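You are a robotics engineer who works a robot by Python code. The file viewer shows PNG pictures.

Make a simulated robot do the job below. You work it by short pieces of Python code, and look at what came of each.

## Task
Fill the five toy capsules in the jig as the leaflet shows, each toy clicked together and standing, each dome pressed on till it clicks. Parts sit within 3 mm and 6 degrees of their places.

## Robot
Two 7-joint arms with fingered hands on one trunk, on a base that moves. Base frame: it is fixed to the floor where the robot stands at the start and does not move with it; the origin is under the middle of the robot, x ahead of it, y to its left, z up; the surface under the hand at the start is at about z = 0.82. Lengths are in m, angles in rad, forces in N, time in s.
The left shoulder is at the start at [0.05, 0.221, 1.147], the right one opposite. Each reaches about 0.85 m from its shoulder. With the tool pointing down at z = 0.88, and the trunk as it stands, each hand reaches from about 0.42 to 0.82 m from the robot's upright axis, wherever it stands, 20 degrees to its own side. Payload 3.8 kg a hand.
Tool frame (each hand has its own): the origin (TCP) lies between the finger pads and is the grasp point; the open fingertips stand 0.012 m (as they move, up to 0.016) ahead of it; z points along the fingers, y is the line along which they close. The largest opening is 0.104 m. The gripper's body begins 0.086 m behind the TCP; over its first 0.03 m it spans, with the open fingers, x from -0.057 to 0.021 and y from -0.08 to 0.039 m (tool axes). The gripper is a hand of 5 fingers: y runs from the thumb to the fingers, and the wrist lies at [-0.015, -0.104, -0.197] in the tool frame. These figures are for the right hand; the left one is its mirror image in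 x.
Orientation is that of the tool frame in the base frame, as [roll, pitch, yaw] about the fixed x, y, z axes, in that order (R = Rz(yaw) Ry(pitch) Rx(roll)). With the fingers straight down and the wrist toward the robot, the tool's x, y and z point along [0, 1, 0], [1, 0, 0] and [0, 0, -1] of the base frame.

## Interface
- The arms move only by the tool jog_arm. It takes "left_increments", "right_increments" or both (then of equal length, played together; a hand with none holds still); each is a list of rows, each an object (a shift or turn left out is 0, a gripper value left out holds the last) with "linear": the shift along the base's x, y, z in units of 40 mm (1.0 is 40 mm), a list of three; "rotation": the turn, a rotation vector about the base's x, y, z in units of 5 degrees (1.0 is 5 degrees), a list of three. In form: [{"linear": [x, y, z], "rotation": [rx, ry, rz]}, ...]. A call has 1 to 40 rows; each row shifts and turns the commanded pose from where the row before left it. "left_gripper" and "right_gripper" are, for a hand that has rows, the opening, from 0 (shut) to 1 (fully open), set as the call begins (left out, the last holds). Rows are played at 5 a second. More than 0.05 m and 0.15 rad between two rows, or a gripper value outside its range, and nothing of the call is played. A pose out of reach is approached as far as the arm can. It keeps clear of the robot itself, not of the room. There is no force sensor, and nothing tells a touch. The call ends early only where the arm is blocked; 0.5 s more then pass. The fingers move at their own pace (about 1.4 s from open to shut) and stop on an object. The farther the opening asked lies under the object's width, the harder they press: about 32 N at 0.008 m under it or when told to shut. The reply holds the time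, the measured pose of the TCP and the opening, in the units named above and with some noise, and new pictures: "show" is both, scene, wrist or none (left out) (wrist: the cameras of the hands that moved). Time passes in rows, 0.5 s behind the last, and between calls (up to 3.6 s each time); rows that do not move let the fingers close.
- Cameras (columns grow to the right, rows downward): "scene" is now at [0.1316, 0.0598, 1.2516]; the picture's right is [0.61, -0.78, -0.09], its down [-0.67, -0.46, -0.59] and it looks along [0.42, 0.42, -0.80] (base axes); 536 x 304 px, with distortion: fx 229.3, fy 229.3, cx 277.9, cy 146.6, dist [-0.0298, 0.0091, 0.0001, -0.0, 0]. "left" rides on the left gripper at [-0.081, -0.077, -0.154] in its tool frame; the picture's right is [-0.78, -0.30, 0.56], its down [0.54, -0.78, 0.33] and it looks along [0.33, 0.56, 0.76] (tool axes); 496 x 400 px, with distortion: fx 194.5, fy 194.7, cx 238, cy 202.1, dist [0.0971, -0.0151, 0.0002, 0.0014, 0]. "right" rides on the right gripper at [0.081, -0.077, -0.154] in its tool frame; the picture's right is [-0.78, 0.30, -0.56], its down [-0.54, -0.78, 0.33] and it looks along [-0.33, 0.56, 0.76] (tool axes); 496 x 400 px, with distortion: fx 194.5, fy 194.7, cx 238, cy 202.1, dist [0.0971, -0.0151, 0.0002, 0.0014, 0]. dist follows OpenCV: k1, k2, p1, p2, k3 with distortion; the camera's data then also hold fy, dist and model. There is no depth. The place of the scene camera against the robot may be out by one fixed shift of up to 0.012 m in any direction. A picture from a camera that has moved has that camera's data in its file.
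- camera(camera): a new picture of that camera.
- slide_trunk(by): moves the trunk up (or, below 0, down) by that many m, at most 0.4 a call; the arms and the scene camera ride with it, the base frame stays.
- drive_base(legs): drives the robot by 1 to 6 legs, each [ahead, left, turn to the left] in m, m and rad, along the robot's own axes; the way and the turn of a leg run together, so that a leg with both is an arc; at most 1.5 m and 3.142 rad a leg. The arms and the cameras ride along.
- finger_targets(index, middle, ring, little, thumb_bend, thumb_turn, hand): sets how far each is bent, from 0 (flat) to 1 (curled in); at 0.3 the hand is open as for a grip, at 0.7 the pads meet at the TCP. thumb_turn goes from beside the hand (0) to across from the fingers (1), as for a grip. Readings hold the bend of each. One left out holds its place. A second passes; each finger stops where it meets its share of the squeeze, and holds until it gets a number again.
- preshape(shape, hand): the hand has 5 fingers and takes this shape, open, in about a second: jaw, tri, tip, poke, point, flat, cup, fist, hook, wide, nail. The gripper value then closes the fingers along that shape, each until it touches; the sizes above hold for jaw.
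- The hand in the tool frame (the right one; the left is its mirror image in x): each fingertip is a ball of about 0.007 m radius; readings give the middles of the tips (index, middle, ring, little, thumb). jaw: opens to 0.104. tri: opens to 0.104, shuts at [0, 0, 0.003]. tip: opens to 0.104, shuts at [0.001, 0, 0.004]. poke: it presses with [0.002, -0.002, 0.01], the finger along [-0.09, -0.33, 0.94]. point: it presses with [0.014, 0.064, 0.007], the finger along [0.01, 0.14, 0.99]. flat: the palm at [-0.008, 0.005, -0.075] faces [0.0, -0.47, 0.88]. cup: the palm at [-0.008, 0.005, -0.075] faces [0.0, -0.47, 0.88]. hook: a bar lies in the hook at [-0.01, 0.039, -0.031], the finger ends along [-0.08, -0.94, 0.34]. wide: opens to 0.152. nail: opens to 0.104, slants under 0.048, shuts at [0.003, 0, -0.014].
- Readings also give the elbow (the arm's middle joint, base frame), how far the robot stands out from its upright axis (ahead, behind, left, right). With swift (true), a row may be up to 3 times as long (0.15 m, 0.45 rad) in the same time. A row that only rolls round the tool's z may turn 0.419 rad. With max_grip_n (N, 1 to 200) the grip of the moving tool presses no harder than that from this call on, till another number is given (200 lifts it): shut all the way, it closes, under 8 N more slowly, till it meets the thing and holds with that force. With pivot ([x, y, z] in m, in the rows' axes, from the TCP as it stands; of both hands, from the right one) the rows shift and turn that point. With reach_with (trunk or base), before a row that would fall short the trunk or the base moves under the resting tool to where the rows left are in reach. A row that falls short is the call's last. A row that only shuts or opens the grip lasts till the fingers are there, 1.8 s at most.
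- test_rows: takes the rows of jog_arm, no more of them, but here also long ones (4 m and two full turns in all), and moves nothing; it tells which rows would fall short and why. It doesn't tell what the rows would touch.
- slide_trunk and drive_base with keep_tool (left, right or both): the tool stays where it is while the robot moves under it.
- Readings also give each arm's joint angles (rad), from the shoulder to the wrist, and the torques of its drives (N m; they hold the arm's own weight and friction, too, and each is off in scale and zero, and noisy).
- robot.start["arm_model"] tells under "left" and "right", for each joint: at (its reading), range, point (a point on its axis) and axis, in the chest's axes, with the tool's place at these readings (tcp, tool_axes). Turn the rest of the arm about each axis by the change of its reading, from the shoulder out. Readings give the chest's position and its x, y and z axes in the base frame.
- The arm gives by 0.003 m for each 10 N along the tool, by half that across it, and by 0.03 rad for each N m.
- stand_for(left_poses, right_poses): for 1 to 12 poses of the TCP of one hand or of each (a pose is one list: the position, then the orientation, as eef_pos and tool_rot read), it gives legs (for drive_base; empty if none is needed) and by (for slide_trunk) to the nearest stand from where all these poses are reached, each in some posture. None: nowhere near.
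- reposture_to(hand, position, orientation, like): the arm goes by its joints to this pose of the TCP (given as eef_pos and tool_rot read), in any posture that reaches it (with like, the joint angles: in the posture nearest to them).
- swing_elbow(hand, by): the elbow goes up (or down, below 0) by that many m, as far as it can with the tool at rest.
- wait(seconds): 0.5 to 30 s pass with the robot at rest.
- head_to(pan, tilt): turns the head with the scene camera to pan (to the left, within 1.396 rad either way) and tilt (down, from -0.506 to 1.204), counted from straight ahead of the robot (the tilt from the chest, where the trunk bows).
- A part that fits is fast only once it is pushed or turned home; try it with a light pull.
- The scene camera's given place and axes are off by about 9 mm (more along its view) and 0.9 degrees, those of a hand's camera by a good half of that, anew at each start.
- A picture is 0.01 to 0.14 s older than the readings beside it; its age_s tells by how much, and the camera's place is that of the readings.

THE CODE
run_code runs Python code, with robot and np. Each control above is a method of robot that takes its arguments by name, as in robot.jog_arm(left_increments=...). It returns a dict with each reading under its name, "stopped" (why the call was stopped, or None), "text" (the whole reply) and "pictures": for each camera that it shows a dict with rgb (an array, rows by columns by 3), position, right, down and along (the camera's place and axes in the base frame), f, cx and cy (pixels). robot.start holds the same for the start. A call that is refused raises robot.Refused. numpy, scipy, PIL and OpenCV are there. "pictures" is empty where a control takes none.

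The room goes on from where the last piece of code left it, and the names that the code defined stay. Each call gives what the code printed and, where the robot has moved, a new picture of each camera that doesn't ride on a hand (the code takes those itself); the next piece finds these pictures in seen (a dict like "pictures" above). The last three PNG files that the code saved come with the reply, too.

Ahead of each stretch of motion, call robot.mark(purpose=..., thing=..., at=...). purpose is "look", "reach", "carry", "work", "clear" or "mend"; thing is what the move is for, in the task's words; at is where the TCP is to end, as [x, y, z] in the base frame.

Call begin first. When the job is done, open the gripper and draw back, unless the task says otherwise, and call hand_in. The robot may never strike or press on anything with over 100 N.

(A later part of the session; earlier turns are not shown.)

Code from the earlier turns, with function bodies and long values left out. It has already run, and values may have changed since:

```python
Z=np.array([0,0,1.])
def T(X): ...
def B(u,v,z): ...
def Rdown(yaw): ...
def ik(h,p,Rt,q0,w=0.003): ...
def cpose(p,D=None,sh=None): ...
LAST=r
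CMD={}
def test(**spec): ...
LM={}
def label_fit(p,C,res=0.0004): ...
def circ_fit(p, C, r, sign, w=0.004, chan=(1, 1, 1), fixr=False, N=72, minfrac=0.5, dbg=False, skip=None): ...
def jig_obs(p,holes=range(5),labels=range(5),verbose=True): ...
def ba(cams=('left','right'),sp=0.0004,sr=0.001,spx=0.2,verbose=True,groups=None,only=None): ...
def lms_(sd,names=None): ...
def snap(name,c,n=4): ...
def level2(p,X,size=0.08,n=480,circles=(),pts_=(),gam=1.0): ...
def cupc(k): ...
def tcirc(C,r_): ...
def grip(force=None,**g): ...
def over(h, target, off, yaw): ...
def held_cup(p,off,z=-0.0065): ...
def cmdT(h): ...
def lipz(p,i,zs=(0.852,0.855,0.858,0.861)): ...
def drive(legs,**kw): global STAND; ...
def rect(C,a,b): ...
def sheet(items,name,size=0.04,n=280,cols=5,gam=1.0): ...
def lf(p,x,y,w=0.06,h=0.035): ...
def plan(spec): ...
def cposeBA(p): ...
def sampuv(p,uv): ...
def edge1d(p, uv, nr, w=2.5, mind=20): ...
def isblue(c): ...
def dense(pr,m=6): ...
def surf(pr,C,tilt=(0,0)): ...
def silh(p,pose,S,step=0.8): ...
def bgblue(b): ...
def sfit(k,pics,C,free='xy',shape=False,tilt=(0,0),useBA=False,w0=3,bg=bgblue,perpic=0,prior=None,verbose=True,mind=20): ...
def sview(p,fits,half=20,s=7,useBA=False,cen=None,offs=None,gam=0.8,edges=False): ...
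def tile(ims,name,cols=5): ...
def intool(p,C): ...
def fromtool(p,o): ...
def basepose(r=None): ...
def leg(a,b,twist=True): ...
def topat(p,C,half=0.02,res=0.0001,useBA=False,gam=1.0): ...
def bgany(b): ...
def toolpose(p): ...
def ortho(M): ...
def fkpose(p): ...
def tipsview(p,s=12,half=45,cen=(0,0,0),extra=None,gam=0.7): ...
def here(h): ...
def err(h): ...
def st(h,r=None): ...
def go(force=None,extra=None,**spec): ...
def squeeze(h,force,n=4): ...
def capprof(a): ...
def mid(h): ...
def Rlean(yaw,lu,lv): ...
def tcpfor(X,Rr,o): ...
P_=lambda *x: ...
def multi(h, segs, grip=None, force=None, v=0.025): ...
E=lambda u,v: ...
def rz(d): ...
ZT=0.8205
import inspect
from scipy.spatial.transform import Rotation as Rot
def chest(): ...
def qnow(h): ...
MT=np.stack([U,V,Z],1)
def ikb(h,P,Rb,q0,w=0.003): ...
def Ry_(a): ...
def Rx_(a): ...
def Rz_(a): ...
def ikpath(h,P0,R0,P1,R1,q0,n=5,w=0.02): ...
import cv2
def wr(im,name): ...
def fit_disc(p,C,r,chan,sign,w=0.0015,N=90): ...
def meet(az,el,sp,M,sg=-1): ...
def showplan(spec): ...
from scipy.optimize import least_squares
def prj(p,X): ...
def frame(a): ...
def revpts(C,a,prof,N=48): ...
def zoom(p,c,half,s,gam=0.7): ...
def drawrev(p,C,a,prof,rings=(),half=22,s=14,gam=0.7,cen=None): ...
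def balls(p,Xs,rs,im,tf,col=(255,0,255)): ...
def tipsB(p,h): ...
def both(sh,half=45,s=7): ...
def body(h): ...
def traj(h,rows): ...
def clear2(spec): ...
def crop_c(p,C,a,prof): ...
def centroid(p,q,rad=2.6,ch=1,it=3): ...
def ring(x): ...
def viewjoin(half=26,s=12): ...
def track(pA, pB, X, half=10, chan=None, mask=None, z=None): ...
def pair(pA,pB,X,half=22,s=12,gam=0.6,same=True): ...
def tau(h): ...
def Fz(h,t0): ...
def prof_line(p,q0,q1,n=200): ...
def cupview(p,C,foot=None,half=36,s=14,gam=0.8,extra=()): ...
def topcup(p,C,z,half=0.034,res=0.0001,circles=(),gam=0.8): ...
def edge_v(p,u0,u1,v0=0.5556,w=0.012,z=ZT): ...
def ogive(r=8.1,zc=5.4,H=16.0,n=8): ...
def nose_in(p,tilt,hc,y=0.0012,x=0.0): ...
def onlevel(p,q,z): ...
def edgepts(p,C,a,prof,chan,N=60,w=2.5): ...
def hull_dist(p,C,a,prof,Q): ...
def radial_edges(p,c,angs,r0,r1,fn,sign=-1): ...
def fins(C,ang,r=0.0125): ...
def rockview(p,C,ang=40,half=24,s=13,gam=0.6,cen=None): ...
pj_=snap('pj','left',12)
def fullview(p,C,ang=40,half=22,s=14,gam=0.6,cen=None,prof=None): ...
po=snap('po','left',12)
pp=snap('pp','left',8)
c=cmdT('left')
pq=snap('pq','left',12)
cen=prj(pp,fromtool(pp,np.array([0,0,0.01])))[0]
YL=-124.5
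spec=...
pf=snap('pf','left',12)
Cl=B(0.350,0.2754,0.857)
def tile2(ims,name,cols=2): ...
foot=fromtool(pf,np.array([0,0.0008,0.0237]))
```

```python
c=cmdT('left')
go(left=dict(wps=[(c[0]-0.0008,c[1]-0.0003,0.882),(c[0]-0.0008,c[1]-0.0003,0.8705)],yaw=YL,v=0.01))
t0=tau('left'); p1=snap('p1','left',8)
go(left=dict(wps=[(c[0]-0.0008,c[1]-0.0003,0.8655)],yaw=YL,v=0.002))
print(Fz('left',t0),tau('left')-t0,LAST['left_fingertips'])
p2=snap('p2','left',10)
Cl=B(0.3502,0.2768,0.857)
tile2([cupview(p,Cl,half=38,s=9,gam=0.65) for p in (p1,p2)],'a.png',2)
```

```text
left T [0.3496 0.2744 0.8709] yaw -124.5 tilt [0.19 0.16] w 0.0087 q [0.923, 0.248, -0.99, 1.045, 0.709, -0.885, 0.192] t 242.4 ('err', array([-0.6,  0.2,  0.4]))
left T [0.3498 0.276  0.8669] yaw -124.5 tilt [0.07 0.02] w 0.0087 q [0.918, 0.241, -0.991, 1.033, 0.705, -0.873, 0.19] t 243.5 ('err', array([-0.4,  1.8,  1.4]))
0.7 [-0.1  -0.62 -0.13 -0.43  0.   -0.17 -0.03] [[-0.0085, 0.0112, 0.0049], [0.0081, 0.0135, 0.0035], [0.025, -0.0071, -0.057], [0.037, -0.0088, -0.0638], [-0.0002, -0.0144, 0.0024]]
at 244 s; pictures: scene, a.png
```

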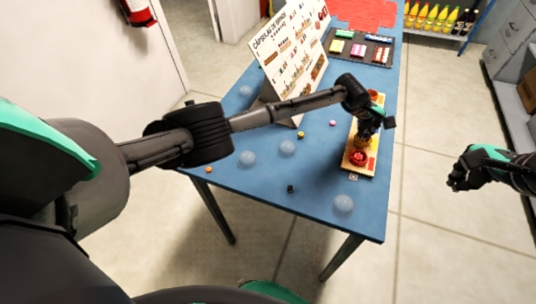

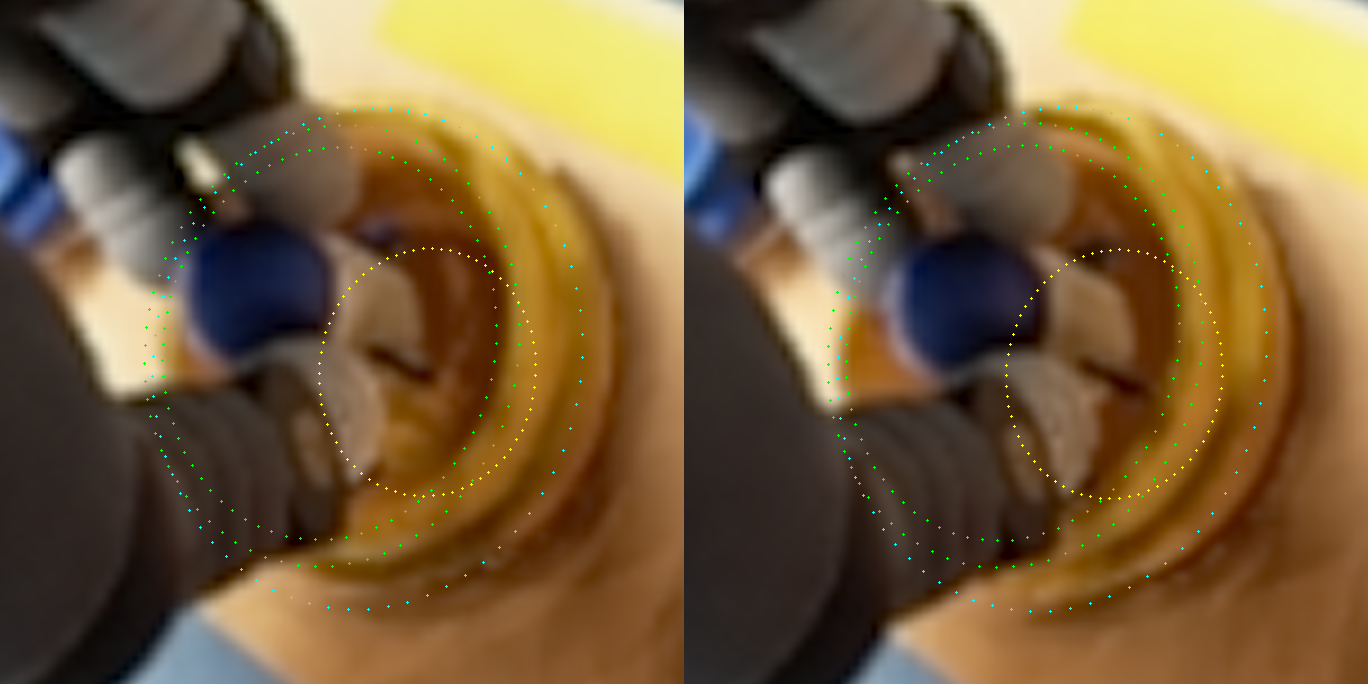

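```python
c=cmdT('left')
go(left=dict(wps=[(c[0]+0.0002,c[1],c[2]-0.002)],yaw=YL,v=0.002))
print(Fz('left',t0),tau('left')-t0,LAST['left_fingertips'])
p3=snap('p3','left',10)
cen3=prj(p2,Cl)[0]
tile2([zoom(p,cen3,36,9,0.65)[0] for p in (p2,p3)],'a.png',2)
print(track(p2,p3,B(0.314,0.275,0.8375),16),track(p2,p3,B(0.349,0.35,0.857),14),T(toolpose(p3)[0]-toolpose(p2)[0])*1000)
```

```text
left T [0.3506 0.2739 0.865 ] yaw -124.5 tilt [0.09 0.03] w 0.0088 q [0.918, 0.241, -0.991, 1.03, 0.709, -0.869, 0.185] t 244.2 ('err', array([ 0.2, -0.3,  1.5]))
2.0 [-0.34 -0.03 -0.52 -1.25  0.15 -0.3  -0.09] [[-0.0085, 0.0112, 0.0049], [0.0079, 0.0121, 0.0037], [0.025, -0.0071, -0.057], [0.037, -0.0088, -0.0638], [-0.0002, -0.0144, 0.0024]]
(array([ 1.16, -2.2 ]), np.float64(0.07)) (array([ 0.62, -1.83]), np.float64(0.07)) [ 0.8214 -2.12   -1.9128]
at 244 s; pictures: scene, a.png
```

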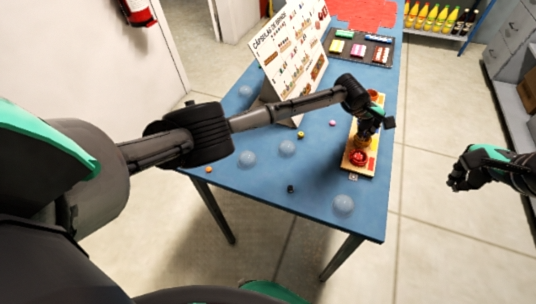

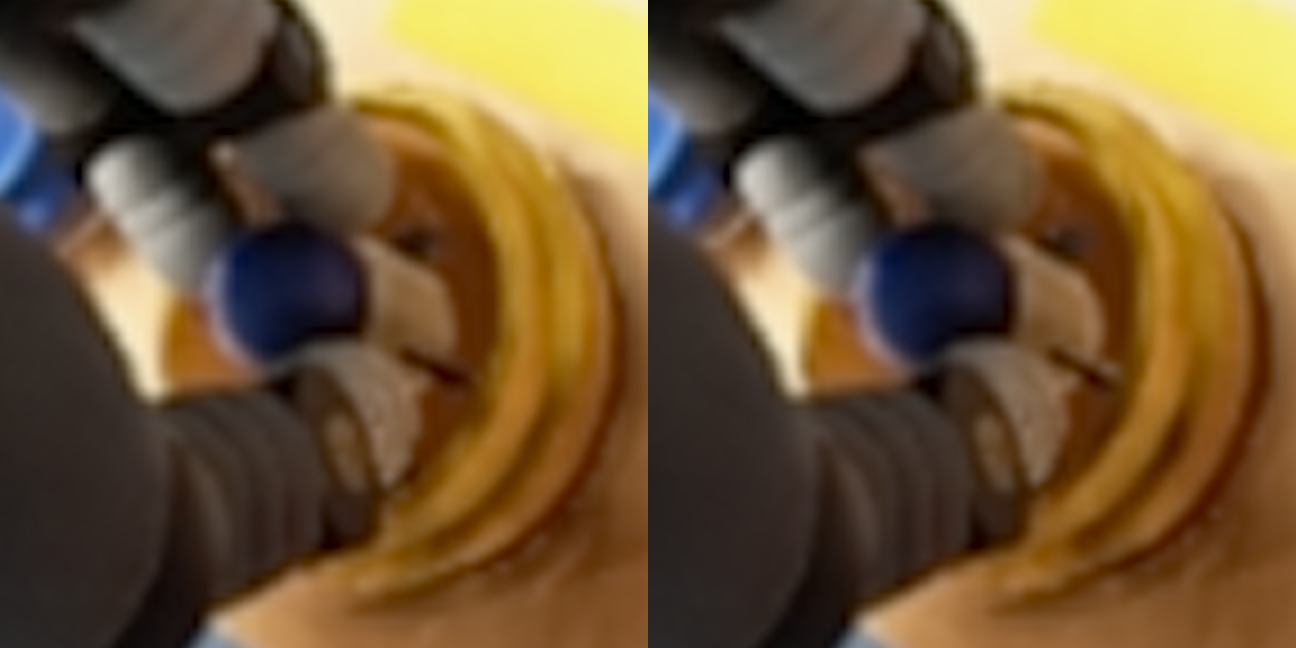

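```python
c=cmdT('left')
go(left=dict(wps=[(c[0],c[1],c[2]+0.0015)],yaw=YL,v=0.003))
robot.mark(purpose='clear',thing='rocket',at=B(c[0],c[1],0.90).tolist())
grip(left=0.13)
p4=snap('p4','left',8)
go(left=dict(wps=[(c[0],c[1],0.885),(c[0]+0.004,c[1]+0.002,0.905)],yaw=YL,v=0.012))
p5=snap('p5','left',14)
lipz(p5,1,zs=(0.855,0.857,0.859))
tile2([zoom(p4,cen3,36,9,0.65)[0],cupview(p5,Cl,half=32,s=10,gam=0.65)],'a.png',2)
```

```text
left T [0.3508 0.274  0.8651] yaw -124.5 tilt [0.14 0.05] w 0.0088 q [0.92, 0.241, -0.991, 1.03, 0.707, -0.871, 0.187] t 244.6 ('err', array([ 0.4, -0.2,  0.1]))
left T [0.3499 0.275  0.8648] yaw -124.4 tilt [ 0.12 -0.02] w 0.0134 q [0.92, 0.241, -0.991, 1.03, 0.707, -0.871, 0.187] t 245.8 ('err', array([-0.5,  0.8, -0.2]))
   tips [[-0.0088, 0.0128, 0.0038], [0.0082, 0.0138, 0.0041], [0.0005, -0.016, 0.0033]]
left T [0.3532 0.2779 0.9043] yaw -124.5 tilt [0.03 0.08] w 0.0117 q [0.955, 0.302, -0.995, 1.155, 0.731, -0.963, 0.232] t 247.5 ('err', array([-1.2,  1.7, -0.7]))
0.855 [-0.7  0.1] [0.0214 0.0002 0.7361]
0.857 [-0.9  1.2] [0.0212 0.0002 0.7361]
0.859 [-1.   2.2] [0.0209 0.0002 0.7361]
at 247 s; pictures: scene, a.png
```

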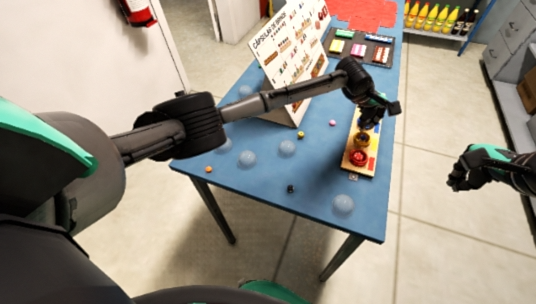

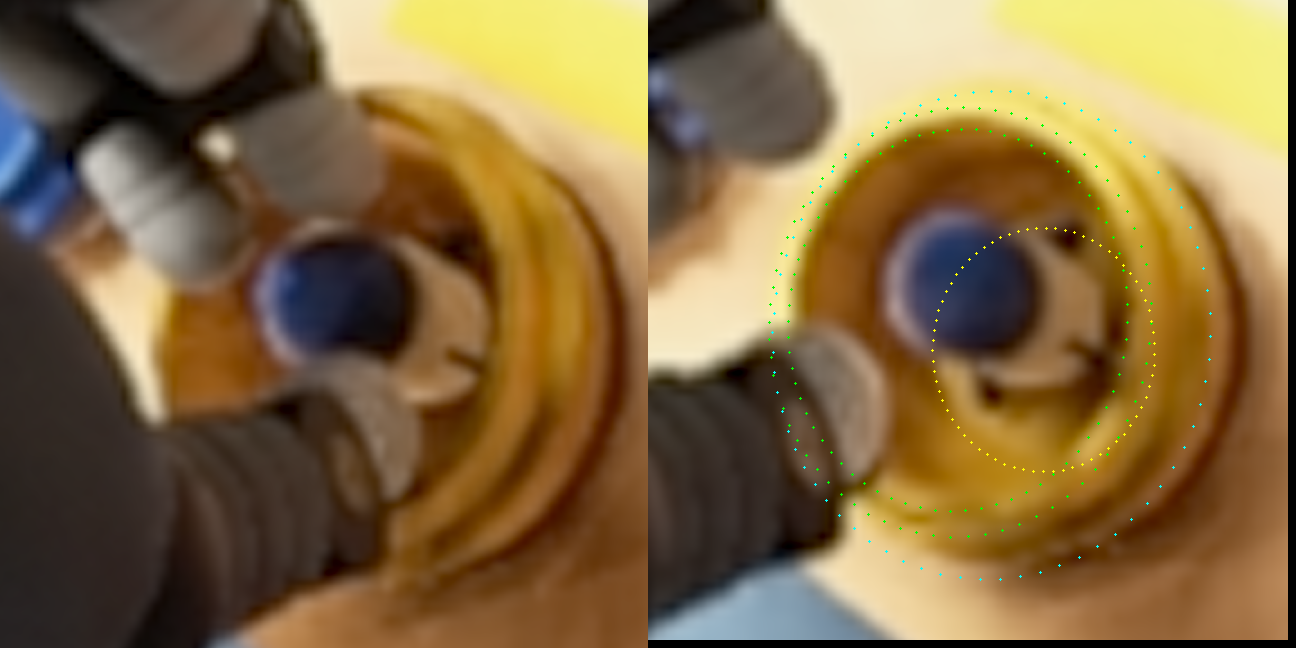

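```python
c0=prj(p5,Cl-Z*0.005)[0]
f_=circ_fit(p5,Cl,0.0211,1,w=0.003,minfrac=0.3); Cc=f_[0]; print(T(Cc),f_[1:])
pts=[c0+(np.array(q)-np.array([648+320,320]))/10 for q in [(1068,235),(1105,358),(990,397)]]
P=np.array([T(onlevel(p5,q,0.8335)) for q in pts]); print(P, (P[0]+P[2])/2-T(Cc))
Rk=B(*((P[0]+P[2])/2)); Rk[2]=0.8325
tile2([topcup(p5,Cc,0.857,circles=(0.0211,0.0237),half=0.03,gam=0.65),topcup(p5,Cc,0.8325,circles=(0.0145,0.0083),half=0.03,gam=0.65),fullview(p5,Rk,ang=0,half=20,s=15),fullview(p5,np.r_[Cc[:2],0.8325],ang=0,half=20,s=15,cen=prj(p5,Rk+Z*0.015)[0])],'a.png',2)
```

```text
[0.3487 0.2765 0.857 ] (np.float64(0.021123118872492058), np.float64(0.00021713513978269247), np.float64(0.75))
[[0.3366 0.2741 0.8335]
 [0.3473 0.2852 0.8335]
 [0.3585 0.2745 0.8335]] [-0.0012 -0.0022 -0.0235]
at 247 s; pictures: a.png
```

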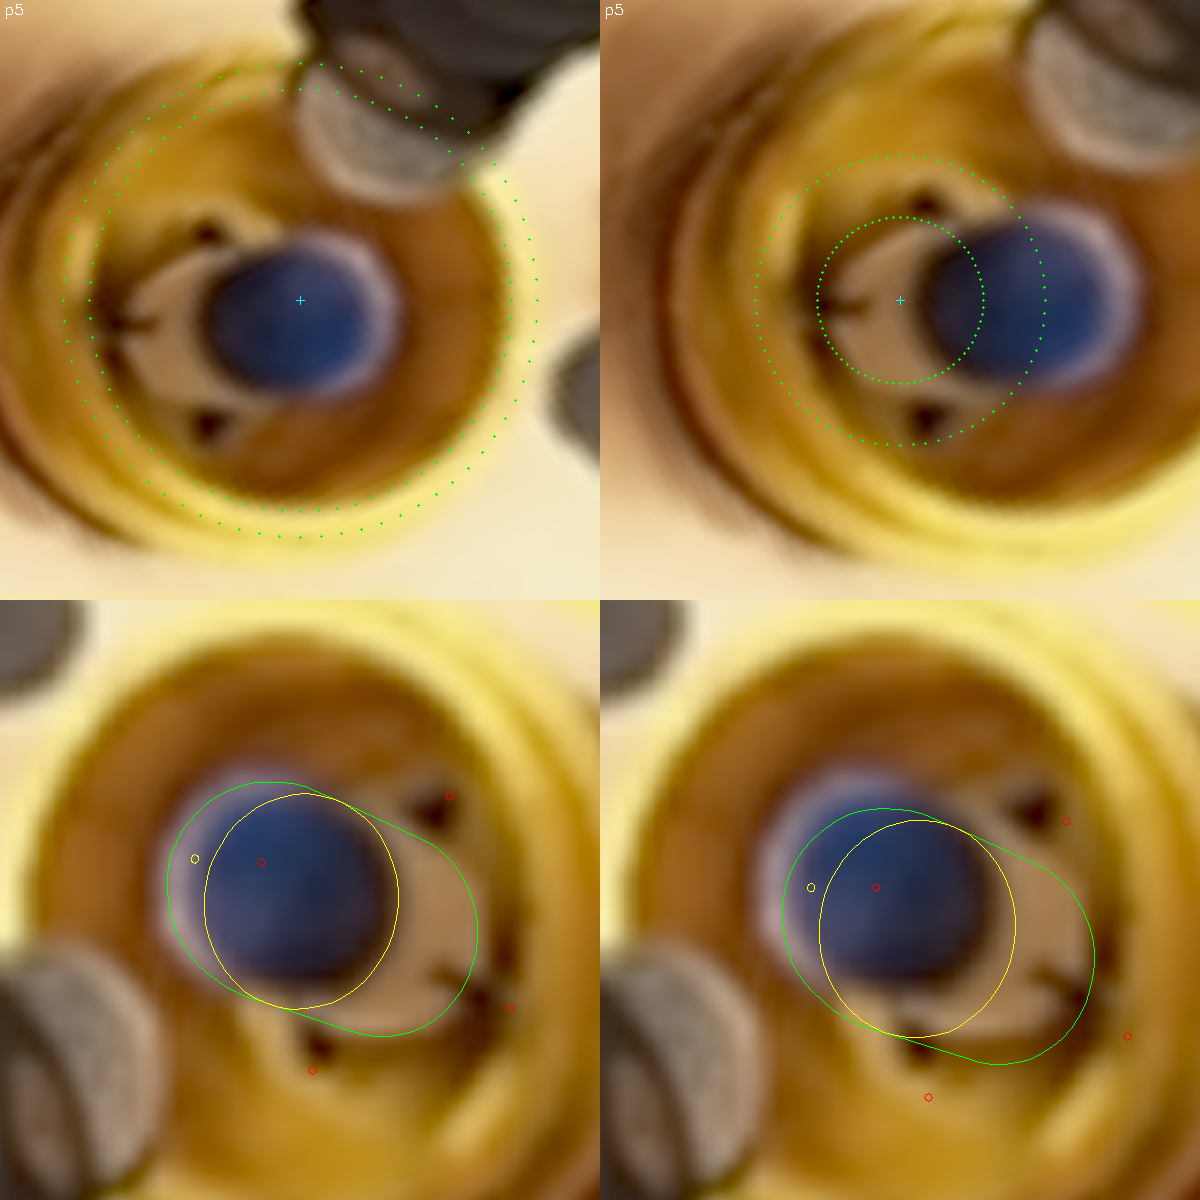

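```python
robot.mark(purpose='mend',thing='rocket: slide it to the middle of the yellow cup',at=B(0.3507,0.276,0.866).tolist())
go(left=dict(wps=[(0.3493,0.2735,0.885),(0.3493,0.2735,0.8725)],yaw=YL,v=0.01,grip=0.035),force=25)
t0=tau('left'); p6=snap('p6','left',8)
go(left=dict(wps=[(0.3493,0.2735,0.8655)],yaw=YL,v=0.003))
print(Fz('left',t0),LAST['left_fingertips'])
p7=snap('p7','left',8)
tile2([zoom(p,cen3,36,9,0.65)[0] for p in (p6,p7)],'a.png',2)
```

```text
left T [0.3488 0.2748 0.8731] yaw -124.5 tilt [0.04 0.1 ] w 0.0039 q [0.935, 0.248, -1.005, 1.044, 0.721, -0.885, 0.199] t 248.9 ('err', array([-0.5,  1.3,  0.6]))
left T [0.3485 0.2748 0.867 ] yaw -124.5 tilt [ 0.03 -0.  ] w 0.0041 q [0.932, 0.241, -1.005, 1.026, 0.717, -0.869, 0.194] t 250.1 ('err', array([-0.8,  1.3,  1.5]))
2.7 [[-0.0086, 0.0085, 0.0034], [0.0087, 0.0096, 0.0038], [0.0249, -0.0067, -0.0551], [0.0359, -0.0075, -0.0623], [-0.0001, -0.0097, 0.0032]]
at 250 s; pictures: scene, a.png
```

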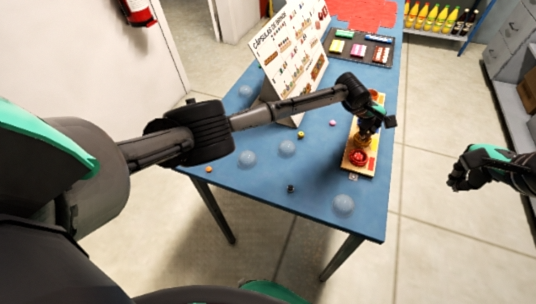

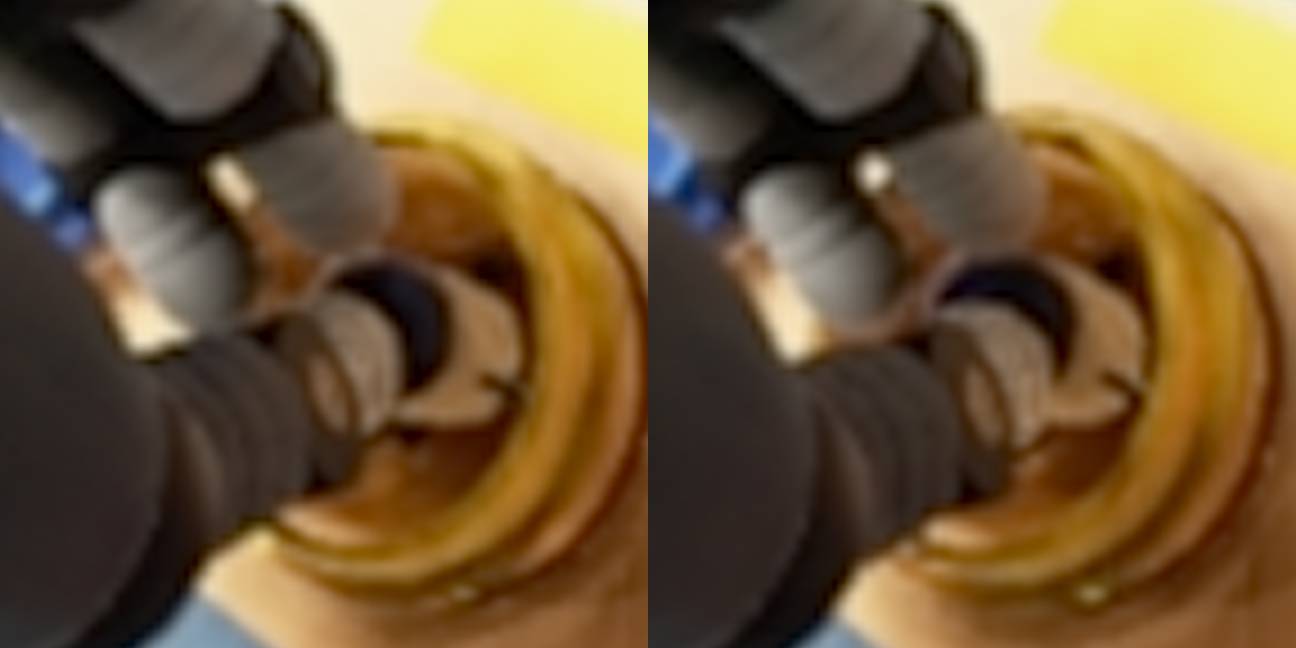

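```python
go(left=dict(wps=[(0.3505,0.2761,0.8657)],yaw=YL,v=0.001))
print(Fz('left',t0))
p8=snap('p8','left',6)
robot.mark(purpose='clear',thing='rocket',at=B(0.3545,0.278,0.905).tolist())
go(left=dict(wps=[(0.3505,0.2761,0.885),(0.3545,0.278,0.905)],yaw=YL,v=0.012))
p9=snap('p9','left',14)
f_=circ_fit(p9,Cl,0.0211,1,w=0.003,minfrac=0.3); Cc=f_[0]; print(T(Cc),f_[1:])
tile2([zoom(p8,cen3,33,9,0.65)[0],topcup(p9,Cc,0.8325,circles=(0.0145,0.0083),half=0.03,gam=0.65),fullview(p9,np.r_[Cc[:2],0.8325],ang=0,half=20,s=15)],'a.png',3)
```

```text
left T [0.3499 0.2782 0.8659] yaw -124.5 tilt [0.09 0.15] w 0.0049 q [0.923, 0.251, -1.007, 1.047, 0.71, -0.874, 0.204] t 251.4 ('err', array([-0.6,  2.1,  0.2]))
1.7
left T [0.3531 0.2794 0.9049] yaw -124.5 tilt [-0.04  0.12] w 0.0056 q [0.948, 0.298, -0.981, 1.161, 0.721, -0.972, 0.23] t 253.0 ('err', array([-1.4,  1.4, -0.1]))
[0.348  0.2792 0.857 ] (np.float64(0.02106461126112612), np.float64(0.00018510500040952598), np.float64(0.7222222222222223))
at 253 s; pictures: scene, a.png
```

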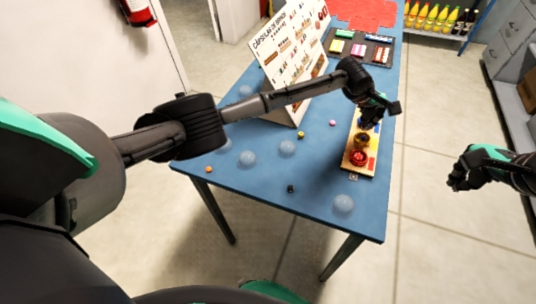

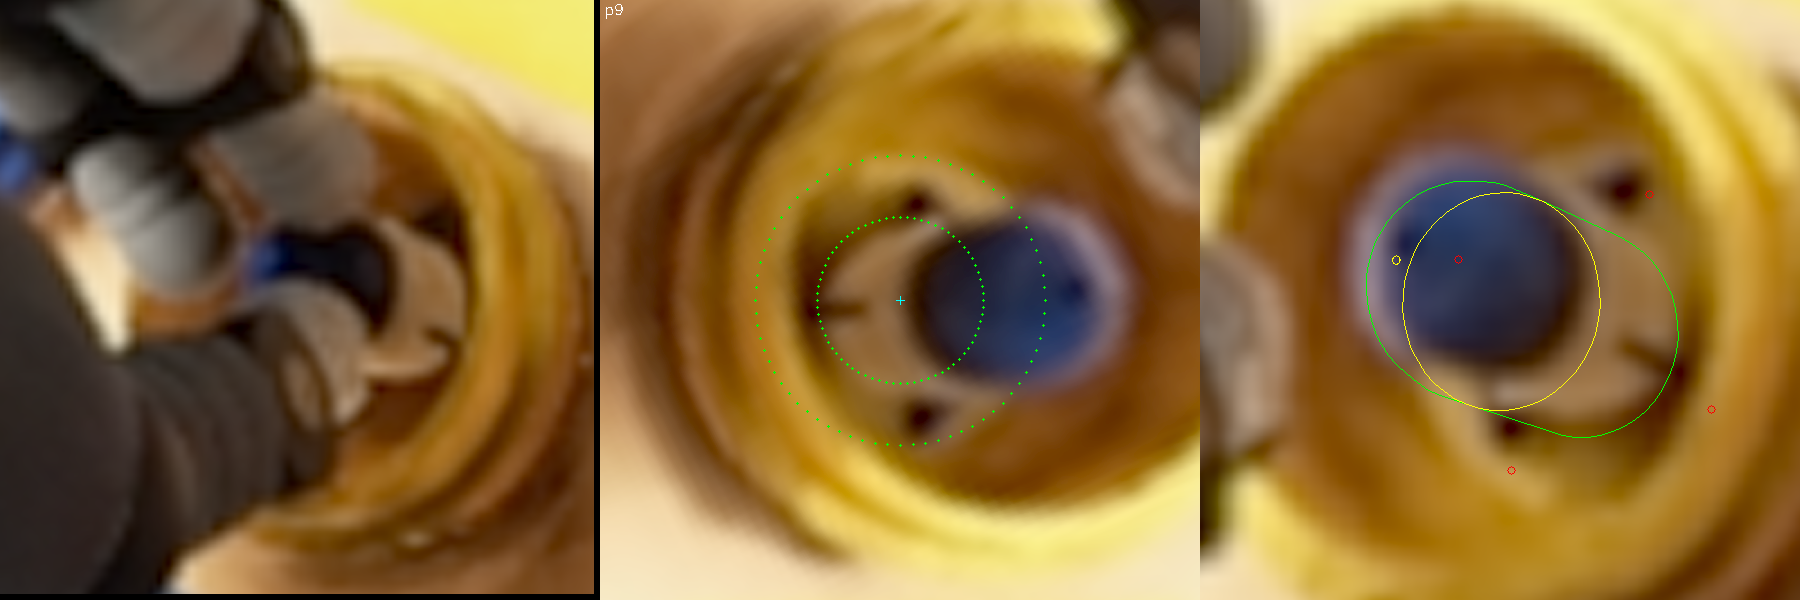

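```python
print(T(LM['l1']),T(LM['l0']))
for nm,X,hf in [('label1 corner',T(LM['l1'])+[0,0.02,0],12),('label1 corner b',T(LM['l1'])+[0,-0.02,0],12),('red cup',(0.349,0.35,0.857),16),('blue cup',(0.35,0.2,0.857),16),('lip -u',(0.327,0.277,0.857),6),('lip +v',(0.348,0.30,0.857),6),('nose',(0.3475,0.2745,0.852),9)]:
    print(nm,track(p5,p9,B(*X),hf))
print(T(toolpose(p9)[0]-toolpose(p5)[0])*1000)
cen4=prj(p5,Cl)[0]
tile2([zoom(p,cen4,50,7,0.65)[0] for p in (p5,p9)],'a.png',2)
```

```text
[0.3121 0.275  0.837 ] [0.3104 0.3505 0.8375]
label1 corner (array([-0.62,  1.91]), np.float64(0.06))
label1 corner b (array([0.08, 1.  ]), np.float64(0.02))
red cup (array([0.14, 1.11]), np.float64(0.1))
blue cup (array([2.97, 5.86]), np.float64(0.13))
lip -u (array([-0.49,  2.45]), np.float64(0.09))
lip +v (array([-0.23,  2.56]), np.float64(0.57))
nose (array([-0.51,  3.29]), np.float64(0.07))
[-0.0601  1.4719  0.6062]
at 253 s; pictures: a.png
```

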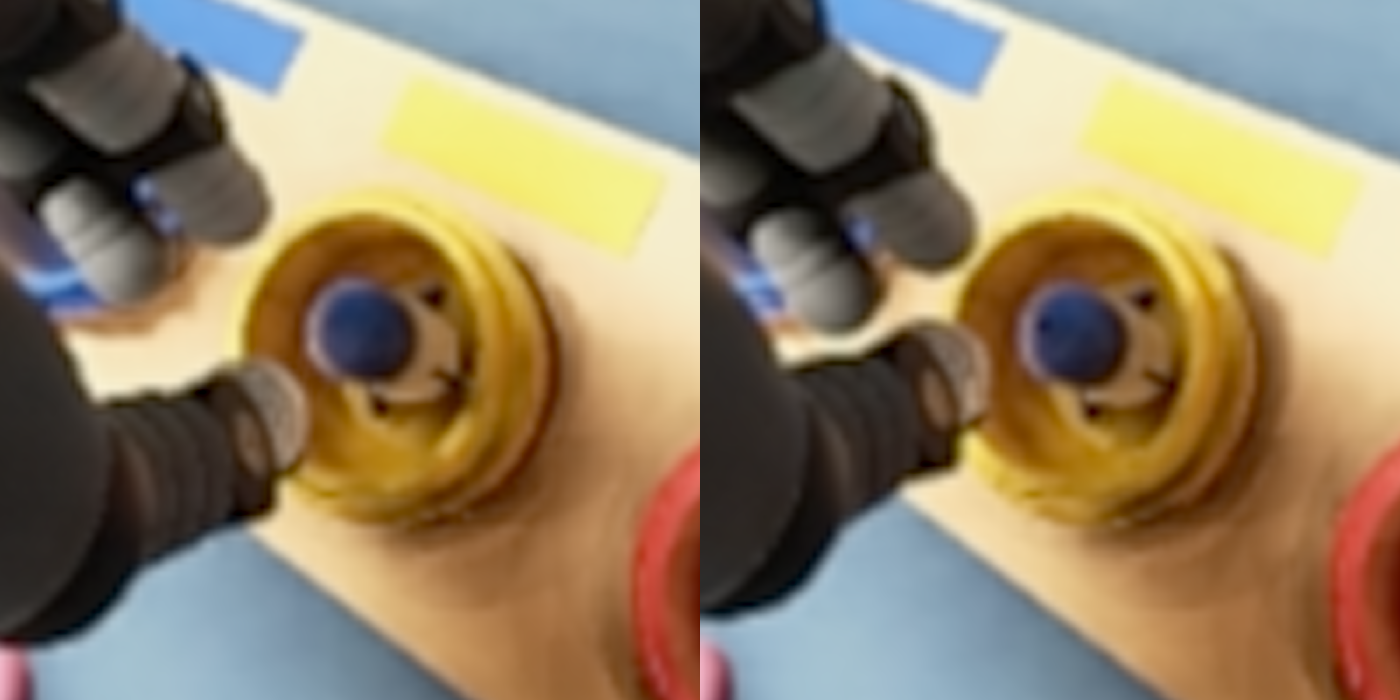

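```python
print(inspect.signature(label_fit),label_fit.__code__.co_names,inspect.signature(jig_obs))
for p in (p5,p9):
    try:
        r=label_fit(p,1); print(r)
    except Exception as e: print('E',e)
im=topat(p9,B(0.335,0.31,0.8375),half=0.075,res=0.0002,gam=0.8).copy()
wr(im,'a.png')
```

```text
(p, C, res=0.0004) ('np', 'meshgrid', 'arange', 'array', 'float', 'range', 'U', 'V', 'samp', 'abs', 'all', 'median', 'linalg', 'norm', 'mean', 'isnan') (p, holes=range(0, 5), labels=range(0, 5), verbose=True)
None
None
at 253 s; pictures: a.png
```

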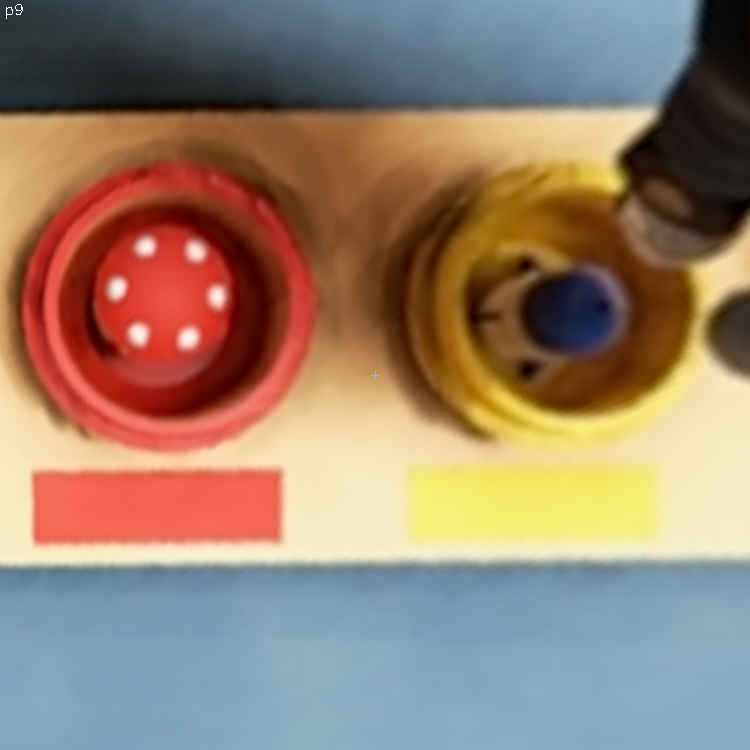

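```python
for p in (p5,p9):
    print('cam',T(cpose(p)[0]))
    L0=label_fit(p,LM['l0']); L1=label_fit(p,LM['l1']); print('labels',L0 if L0 is None else T(L0[0] if isinstance(L0,tuple) else L0),L1 if L1 is None else T(L1[0] if isinstance(L1,tuple) else L1))
    f0=circ_fit(p,B(0.3485,0.352,0.857),0.0211,1,w=0.003,minfrac=0.3); f0b=circ_fit(p,B(0.3485,0.352,0.850),0.0275,1,w=0.003,chan=(0,1,1),minfrac=0.3)
    f1=circ_fit(p,Cl,0.0211,1,w=0.003,minfrac=0.3)
    print('red lip',T(f0[0]),np.round(f0[1:],4),'shoulder',T(f0b[0]),np.round(f0b[1:],4),'yellow lip',T(f1[0]))
    P0=ring(np.r_[T(f0[0])[:2]*1000+[2,1],857,0,0,9.13,0.43]); dq=[centroid(p,q,2.8) for q in prj(p,P0)]
    s_=least_squares(lambda x:(prj(p,ring(np.r_[x[:2],857,x[3:5],9.13,x[2]]))-np.array(dq)).ravel(),np.r_[350,352,0.43,0,0]); print('ring',s_.x,s_.x[:2]-T(f0[0])[:2]*1000,s_.x[:2]-T(f0b[0])[:2]*1000)
wr(topcup(p9,f0[0],0.857,circles=(0.0211,0.0237)),'a.png')
```

```text
cam [0.3316 0.3829 1.0586]
labels [0.3088 0.3525 0.8375] [0.3099 0.2773 0.837 ]
red lip [0.3468 0.3521 0.857 ] [0.0209 0.0003 0.8194] shoulder [0.3481 0.3536 0.85  ] [0.029  0.0003 0.625 ] yellow lip [0.3487 0.2765 0.857 ]
ring [349.6348 353.4193   0.4442  -0.0453   0.0014] [2.8033 1.3324] [ 1.5791 -0.1728]
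cam [0.3317 0.3843 1.0593]
labels [0.3089 0.3536 0.8375] [0.3103 0.2782 0.837 ]
red lip [0.3468 0.3533 0.857 ] [0.0208 0.0003 0.7778] shoulder [0.3486 0.3547 0.85  ] [0.0291 0.0003 0.625 ] yellow lip [0.348  0.2792 0.857 ]
ring [349.8169 354.5094   0.4438  -0.011   -0.0187] [2.9896 1.2512] [ 1.2241 -0.1599]
at 253 s; pictures: a.png
```

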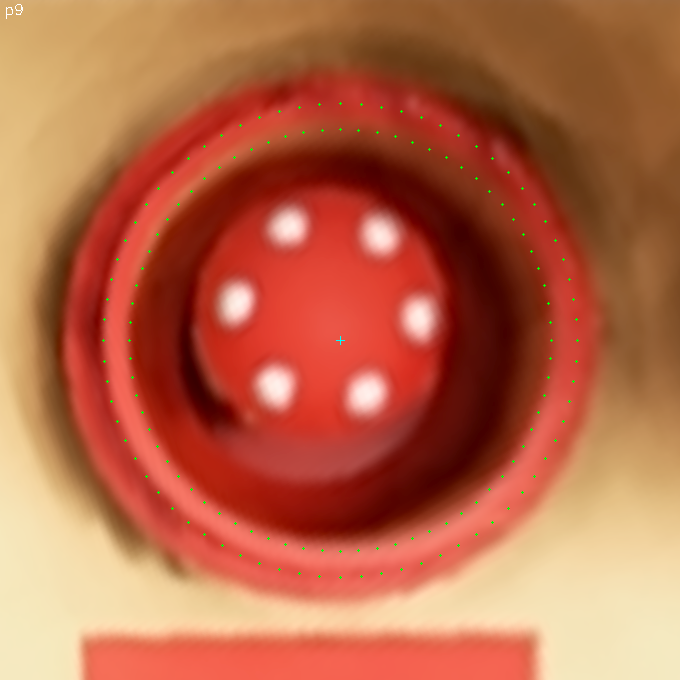

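```python
robot.mark(purpose='mend',thing='mushroom: slide it to the middle of the red cup',at=B(0.349,0.353,0.866).tolist())
ny=T(CMD['left'][1]@np.array([0,0.0014,0]))[:2]
s0=np.array([0.3498,0.3545])-np.array([-0.0012,0.0020])-ny
go(left=dict(wps=[(0.352,0.335,0.895),(s0[0],s0[1],0.884),(s0[0],s0[1],0.8745)],yaw=YL,v=0.018,blend=0.012))
t0=tau('left'); pa=snap('pa','left',10)
f0b=circ_fit(pa,B(0.3485,0.352,0.850),0.0275,1,w=0.003,chan=(0,1,1),minfrac=0.3); print(T(f0b[0]),f0b[1:])
im,tf=zoom(pa,prj(pa,B(0.349,0.353,0.857))[0],32,10,0.7)
for q in tf(prj(pa,ring(np.r_[349.8,354.5,857,0,0,9.13,0.444]))): cv2.circle(im,tuple(np.round(q).astype(int).tolist()),6,(0,255,0),1)
wr(im,'a.png'); print(intool(pa,B(0.3498,0.3545,0.857)))
```

```text
left T [0.3525 0.3537 0.8743] yaw -124.5 tilt [0.15 0.15] w 0.0056 q [0.782, 0.426, -1.033, 1.485, 0.569, -1.007, 0.443] t 254.8 ('err', array([ 0.7,  0. , -0.2]))
[0.3482 0.3509 0.85  ] (np.float64(0.027414278355175372), np.float64(0.00034037570385406435), np.float64(0.5833333333333334))
[-0.0027  0.0009  0.0173]
at 255 s; pictures: scene, a.png
```

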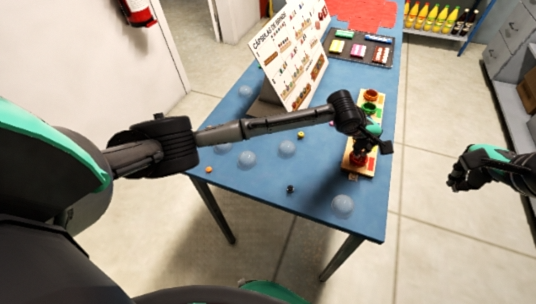

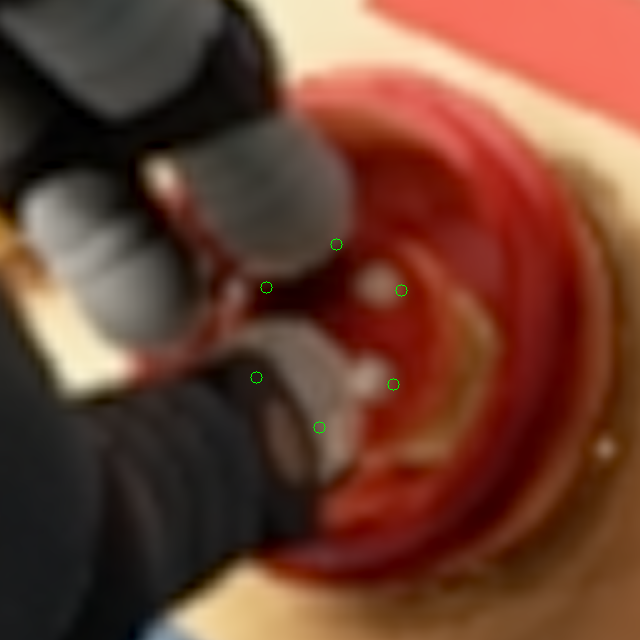

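```python
c=cmdT('left'); dxy=T(CMD['left'][1]@np.array([-0.0004,0.0018,0])); s1=c[:2]+dxy[:2]
go(left=dict(wps=[(s1[0],s1[1],0.8715),(s1[0],s1[1],0.8658)],yaw=YL,v=0.003,blend=0.002))
F=Fz('left',t0); print(F)
pb=snap('pb','left',8)
if F>0.8:
    go(left=dict(wps=[(s1[0]-0.0030,s1[1]-0.0013,0.8658)],yaw=YL,v=0.001))
    print(Fz('left',t0))
    pc=snap('pc','left',8)
    robot.mark(purpose='clear',thing='mushroom',at=B(0.36,0.345,0.91).tolist())
    go(left=dict(wps=[(s1[0]-0.0030,s1[1]-0.0013,0.885),(0.36,0.345,0.91)],yaw=YL,v=0.014))
    pd_=snap('pd','left',12)
    f0b=circ_fit(pd_,B(0.3485,0.352,0.850),0.0275,1,w=0.004,chan=(0,1,1),minfrac=0.3); print(T(f0b[0]),f0b[1:])
    tile2([zoom(p,prj(pb,B(0.349,0.353,0.857))[0],32,10,0.7)[0] for p in (pb,pc)]+[topcup(pd_,f0b[0],0.857,circles=(0.0211,0.0237),half=0.032)],'a.png',3)
```

```text
left T [0.3511 0.3542 0.869 ] yaw -124.5 tilt [ 0.02 -0.06] w 0.0046 q [0.778, 0.412, -1.037, 1.463, 0.562, -0.99, 0.44] t 256.5 ('err', array([0.7, 1.8, 3.2]))
4.8
left T [0.3473 0.3514 0.8686] yaw -124.5 tilt [ 0.02 -0.06] w 0.0048 q [0.784, 0.401, -1.037, 1.447, 0.562, -0.988, 0.436] t 258.6 ('err', array([-0.2,  0.3,  2.8]))
5.6
left T [0.3594 0.3464 0.91  ] yaw -124.5 tilt [-0.01  0.06] w 0.0033 q [0.822, 0.449, -0.995, 1.532, 0.621, -1.077, 0.417] t 260.4 ('err', array([-0.6,  1.4, -0. ]))
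[0.3477 0.3519 0.85  ] (np.float64(0.027284835297894643), np.float64(0.0002038889767725597), np.float64(0.763888888888889))
at 260 s; pictures: scene, a.png
```

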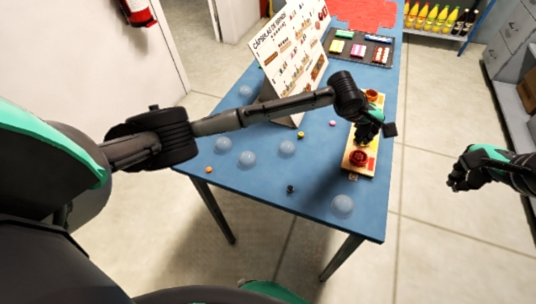

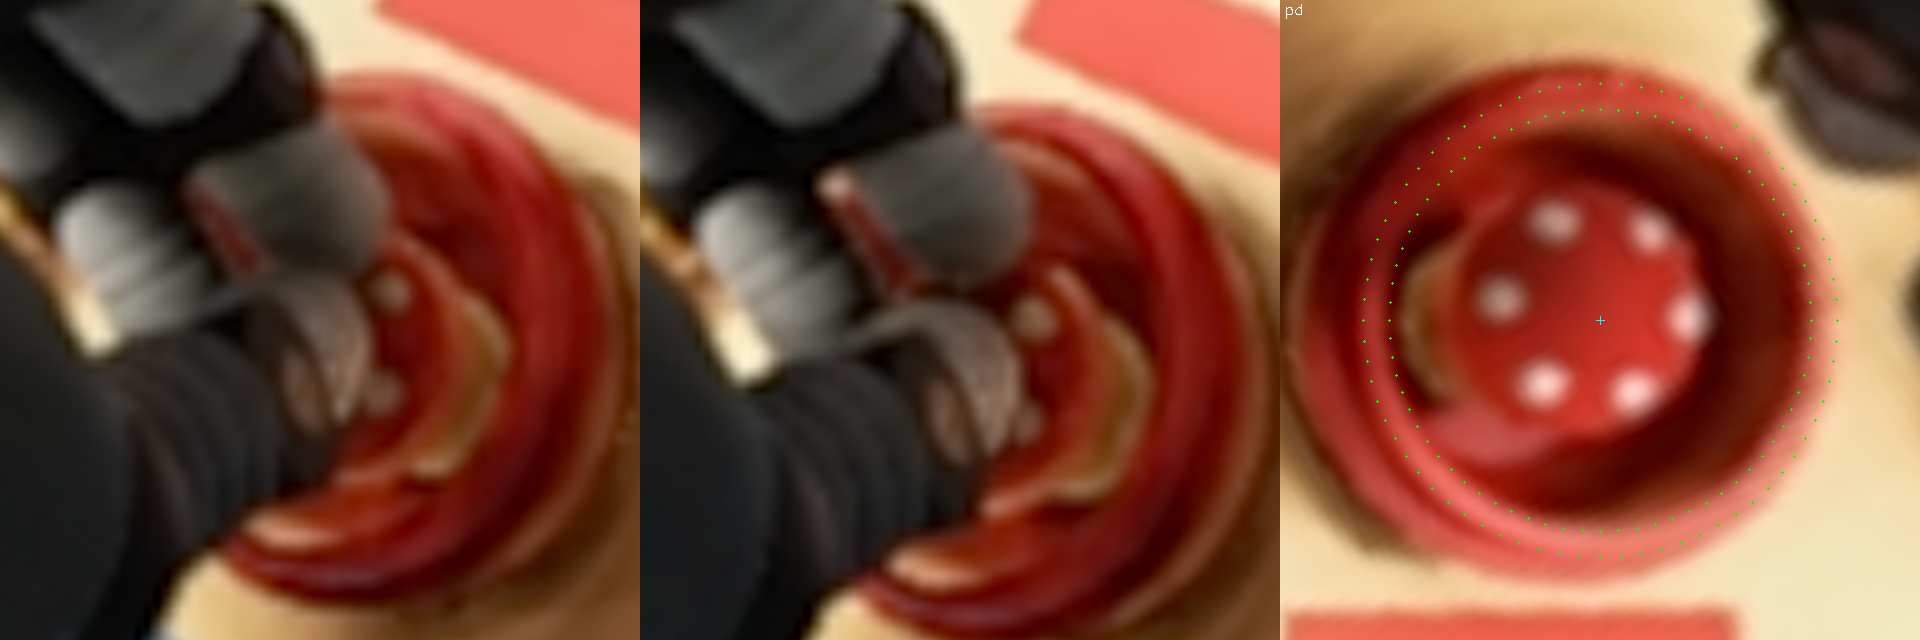

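```python
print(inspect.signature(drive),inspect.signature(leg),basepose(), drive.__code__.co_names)
def pose6(X,R): return list(map(float,B(*X)))+Rot.from_matrix(R).as_euler('xyz').tolist()
Rd=lambda y:Rdown(np.radians(y))
for ps in ([((0.821,-0.01,0.835),-112),((0.533,0.311,0.85),-125),((0.3505,0.2,0.865),-135)],
           [((0.821,-0.01,0.835),-112)],):
    r=robot.stand_for(left_poses=[pose6(X,Rd(y)) for X,y in ps]); print(r['text'][:400] if isinstance(r,dict) else r)
ims=[level2(p,B(0.821,-0.01,ZT+0.008),size=0.05,n=400,gam=0.7) for p in (pj_,po,pq)]
tile(ims,'a.png',3)
```

```text
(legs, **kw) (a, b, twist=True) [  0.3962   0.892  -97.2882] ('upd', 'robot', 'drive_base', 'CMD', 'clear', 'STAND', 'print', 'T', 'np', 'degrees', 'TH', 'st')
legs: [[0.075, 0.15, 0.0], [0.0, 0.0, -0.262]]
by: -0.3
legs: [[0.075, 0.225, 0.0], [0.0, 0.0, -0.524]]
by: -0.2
at 260 s; pictures: scene, a.png
```

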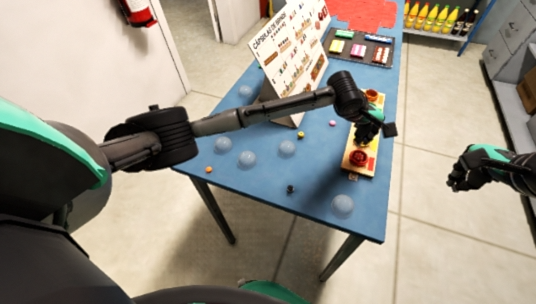

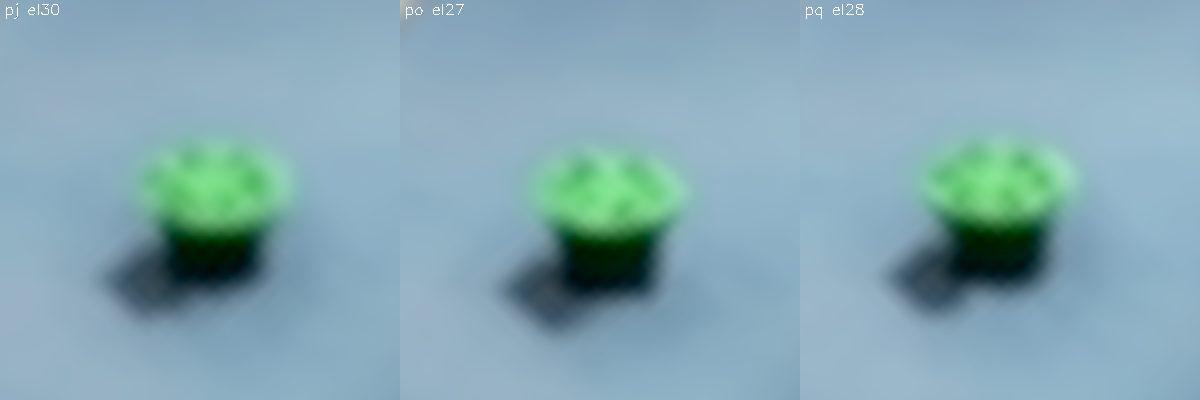

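```python
print(robot.start['chest position'],robot.start['chest axes'])
def chest_at(u,v,hd,z):
    bow=np.interp(z,[0.9,1.147,1.275,1.39],[20,8.1,2.0,0]); x=np.interp(z,[0.9,1.147,1.275,1.39],[0.07,0.010,-0.022,-0.035])
    Rh=MT@Rz_(hd); return B(u,v,z)+Rh[:,0]*x, Rh@Ry_(bow)
Q0={'left':np.array([0.5,0.6,-0.8,1.5,0.6,-0.9,0.4]),'right':np.array([1.1,0.4,-1.5,1.6,-2.3,0.9,-2.1])}
def reach(h,st_,X,R):
    c,Rc=chest_at(*st_); q,e,m=ik(h,Rc.T@(B(*X)-c),Rc.T@R,Q0[h],0.003)
    return (round(float(e)*1000,1),round(float(m),2),round(float(q[3]),2))
TG={'leaves':((0.821,-0.01,0.833),-112),'pine':((0.533,0.311,0.85),-125),'h2':((0.3505,0.2,0.863),-135),'pink':((0.452,0.218,0.832),-125),'cone':((0.82,0.393,0.85),-90),'h3':((0.351,0.125,0.863),-135),'h4':((0.352,0.05,0.863),-135),'d5':((0.80,0.177,0.835),-110),'otop':((0.742,0.529,0.833),-90),'strp':((0.5,0.504,0.85),-150)}
for st_ in [(0.55,0.80,-135,1.275),(0.55,0.80,-135,1.2),(0.55,0.80,-135,1.13),(0.57,0.79,-128,1.15),(0.27,0.83,-115,1.275),(0.27,0.83,-115,1.15)]:
    print(st_,{k:reach('left',st_,X,Rd(y)) for k,(X,y) in TG.items()})
```

```text
[0.0106, -0.0009, 1.1533] [[0.99, 0.0, -0.1411], [0.0, 1.0, -0.0001], [0.1411, 0.0001, 0.99]]
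(0.55, 0.8, -135, 1.275) {'leaves': (4.5, 0.15, 0.21), 'pine': (0.0, 0.33, 2.17), 'h2': (0.0, 1.01, 1.48), 'pink': (0.0, 0.77, 1.72), 'cone': (0.1, 0.16, 2.34), 'h3': (0.0, 1.08, 1.13), 'h4': (0.1, 0.42, 0.47), 'd5': (0.0, 0.72, 1.66), 'otop': (3.8, 0.0, 2.49), 'strp': (0.1, 0.02, 2.47)}
(0.55, 0.8, -135, 1.2) {'leaves': (0.0, 0.74, 0.8), 'pine': (0.1, 0.1, 2.39), 'h2': (0.0, 0.79, 1.71), 'pink': (0.0, 0.54, 1.96), 'cone': (8.4, 0.0, 2.49), 'h3': (0.0, 1.02, 1.4), 'h4': (0.0, 0.91, 0.96), 'd5': (0.0, 0.64, 1.85), 'otop': (63.2, 0.0, 2.49), 'strp': (67.9, 0.0, 2.49)}
(0.55, 0.8, -135, 1.13) {'leaves': (0.0, 0.91, 1.01), 'pine': (14.1, 0.0, 2.49), 'h2': (0.0, 0.64, 1.86), 'pink': (0.0, 0.37, 2.12), 'cone': (35.6, 0.0, 2.49), 'h3': (0.0, 0.9, 1.56), 'h4': (0.0, 0.95, 1.18), 'd5': (0.0, 0.52, 1.97), 'otop': (101.7, 0.0, 2.49), 'strp': (121.5, 0.0, 2.49)}
(0.57, 0.79, -128, 1.15) {'leaves': (0.0, 0.97, 1.03), 'pine': (0.1, 0.05, 2.44), 'h2': (0.1, 0.8, 1.68), 'pink': (0.0, 0.51, 1.98), 'cone': (52.4, 0.0, 2.49), 'h3': (0.0, 0.89, 1.37), 'h4': (0.0, 0.88, 0.93), 'd5': (0.0, 0.5, 1.99), 'otop': (113.0, 0.0, 2.49), 'strp': (80.9, 0.0, 2.49)}
(0.27, 0.83, -115, 1.275) {'leaves': (150.7, 0.14, 0.19), 'pine': (0.0, 0.67, 1.83), 'h2': (0.0, 1.05, 1.44), 'pink': (0.0, 0.99, 1.5), 'cone': (0.0, 0.75, 1.53), 'h3': (0.0, 0.93, 0.99), 'h4': (18.5, 0.14, 0.2), 'd5': (15.5, 0.14, 0.2), 'otop': (0.2, 0.0, 1.98), 'strp': (0.1, 0.23, 2.27)}
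(0.27, 0.83, -115, 1.15) {'leaves': (108.1, 0.14, 0.19), 'pine': (0.0, 0.37, 2.12), 'h2': (0.0, 0.72, 1.78), 'pink': (0.0, 0.64, 1.85), 'cone': (0.0, 0.57, 1.75), 'h3': (0.0, 0.99, 1.41), 'h4': (0.0, 0.83, 0.89), 'd5': (0.0, 0.76, 0.82), 'otop': (0.0, 0.28, 2.21), 'strp': (19.3, 0.0, 2.49)}
at 260 s; pictures: none, as the robot has not moved
```

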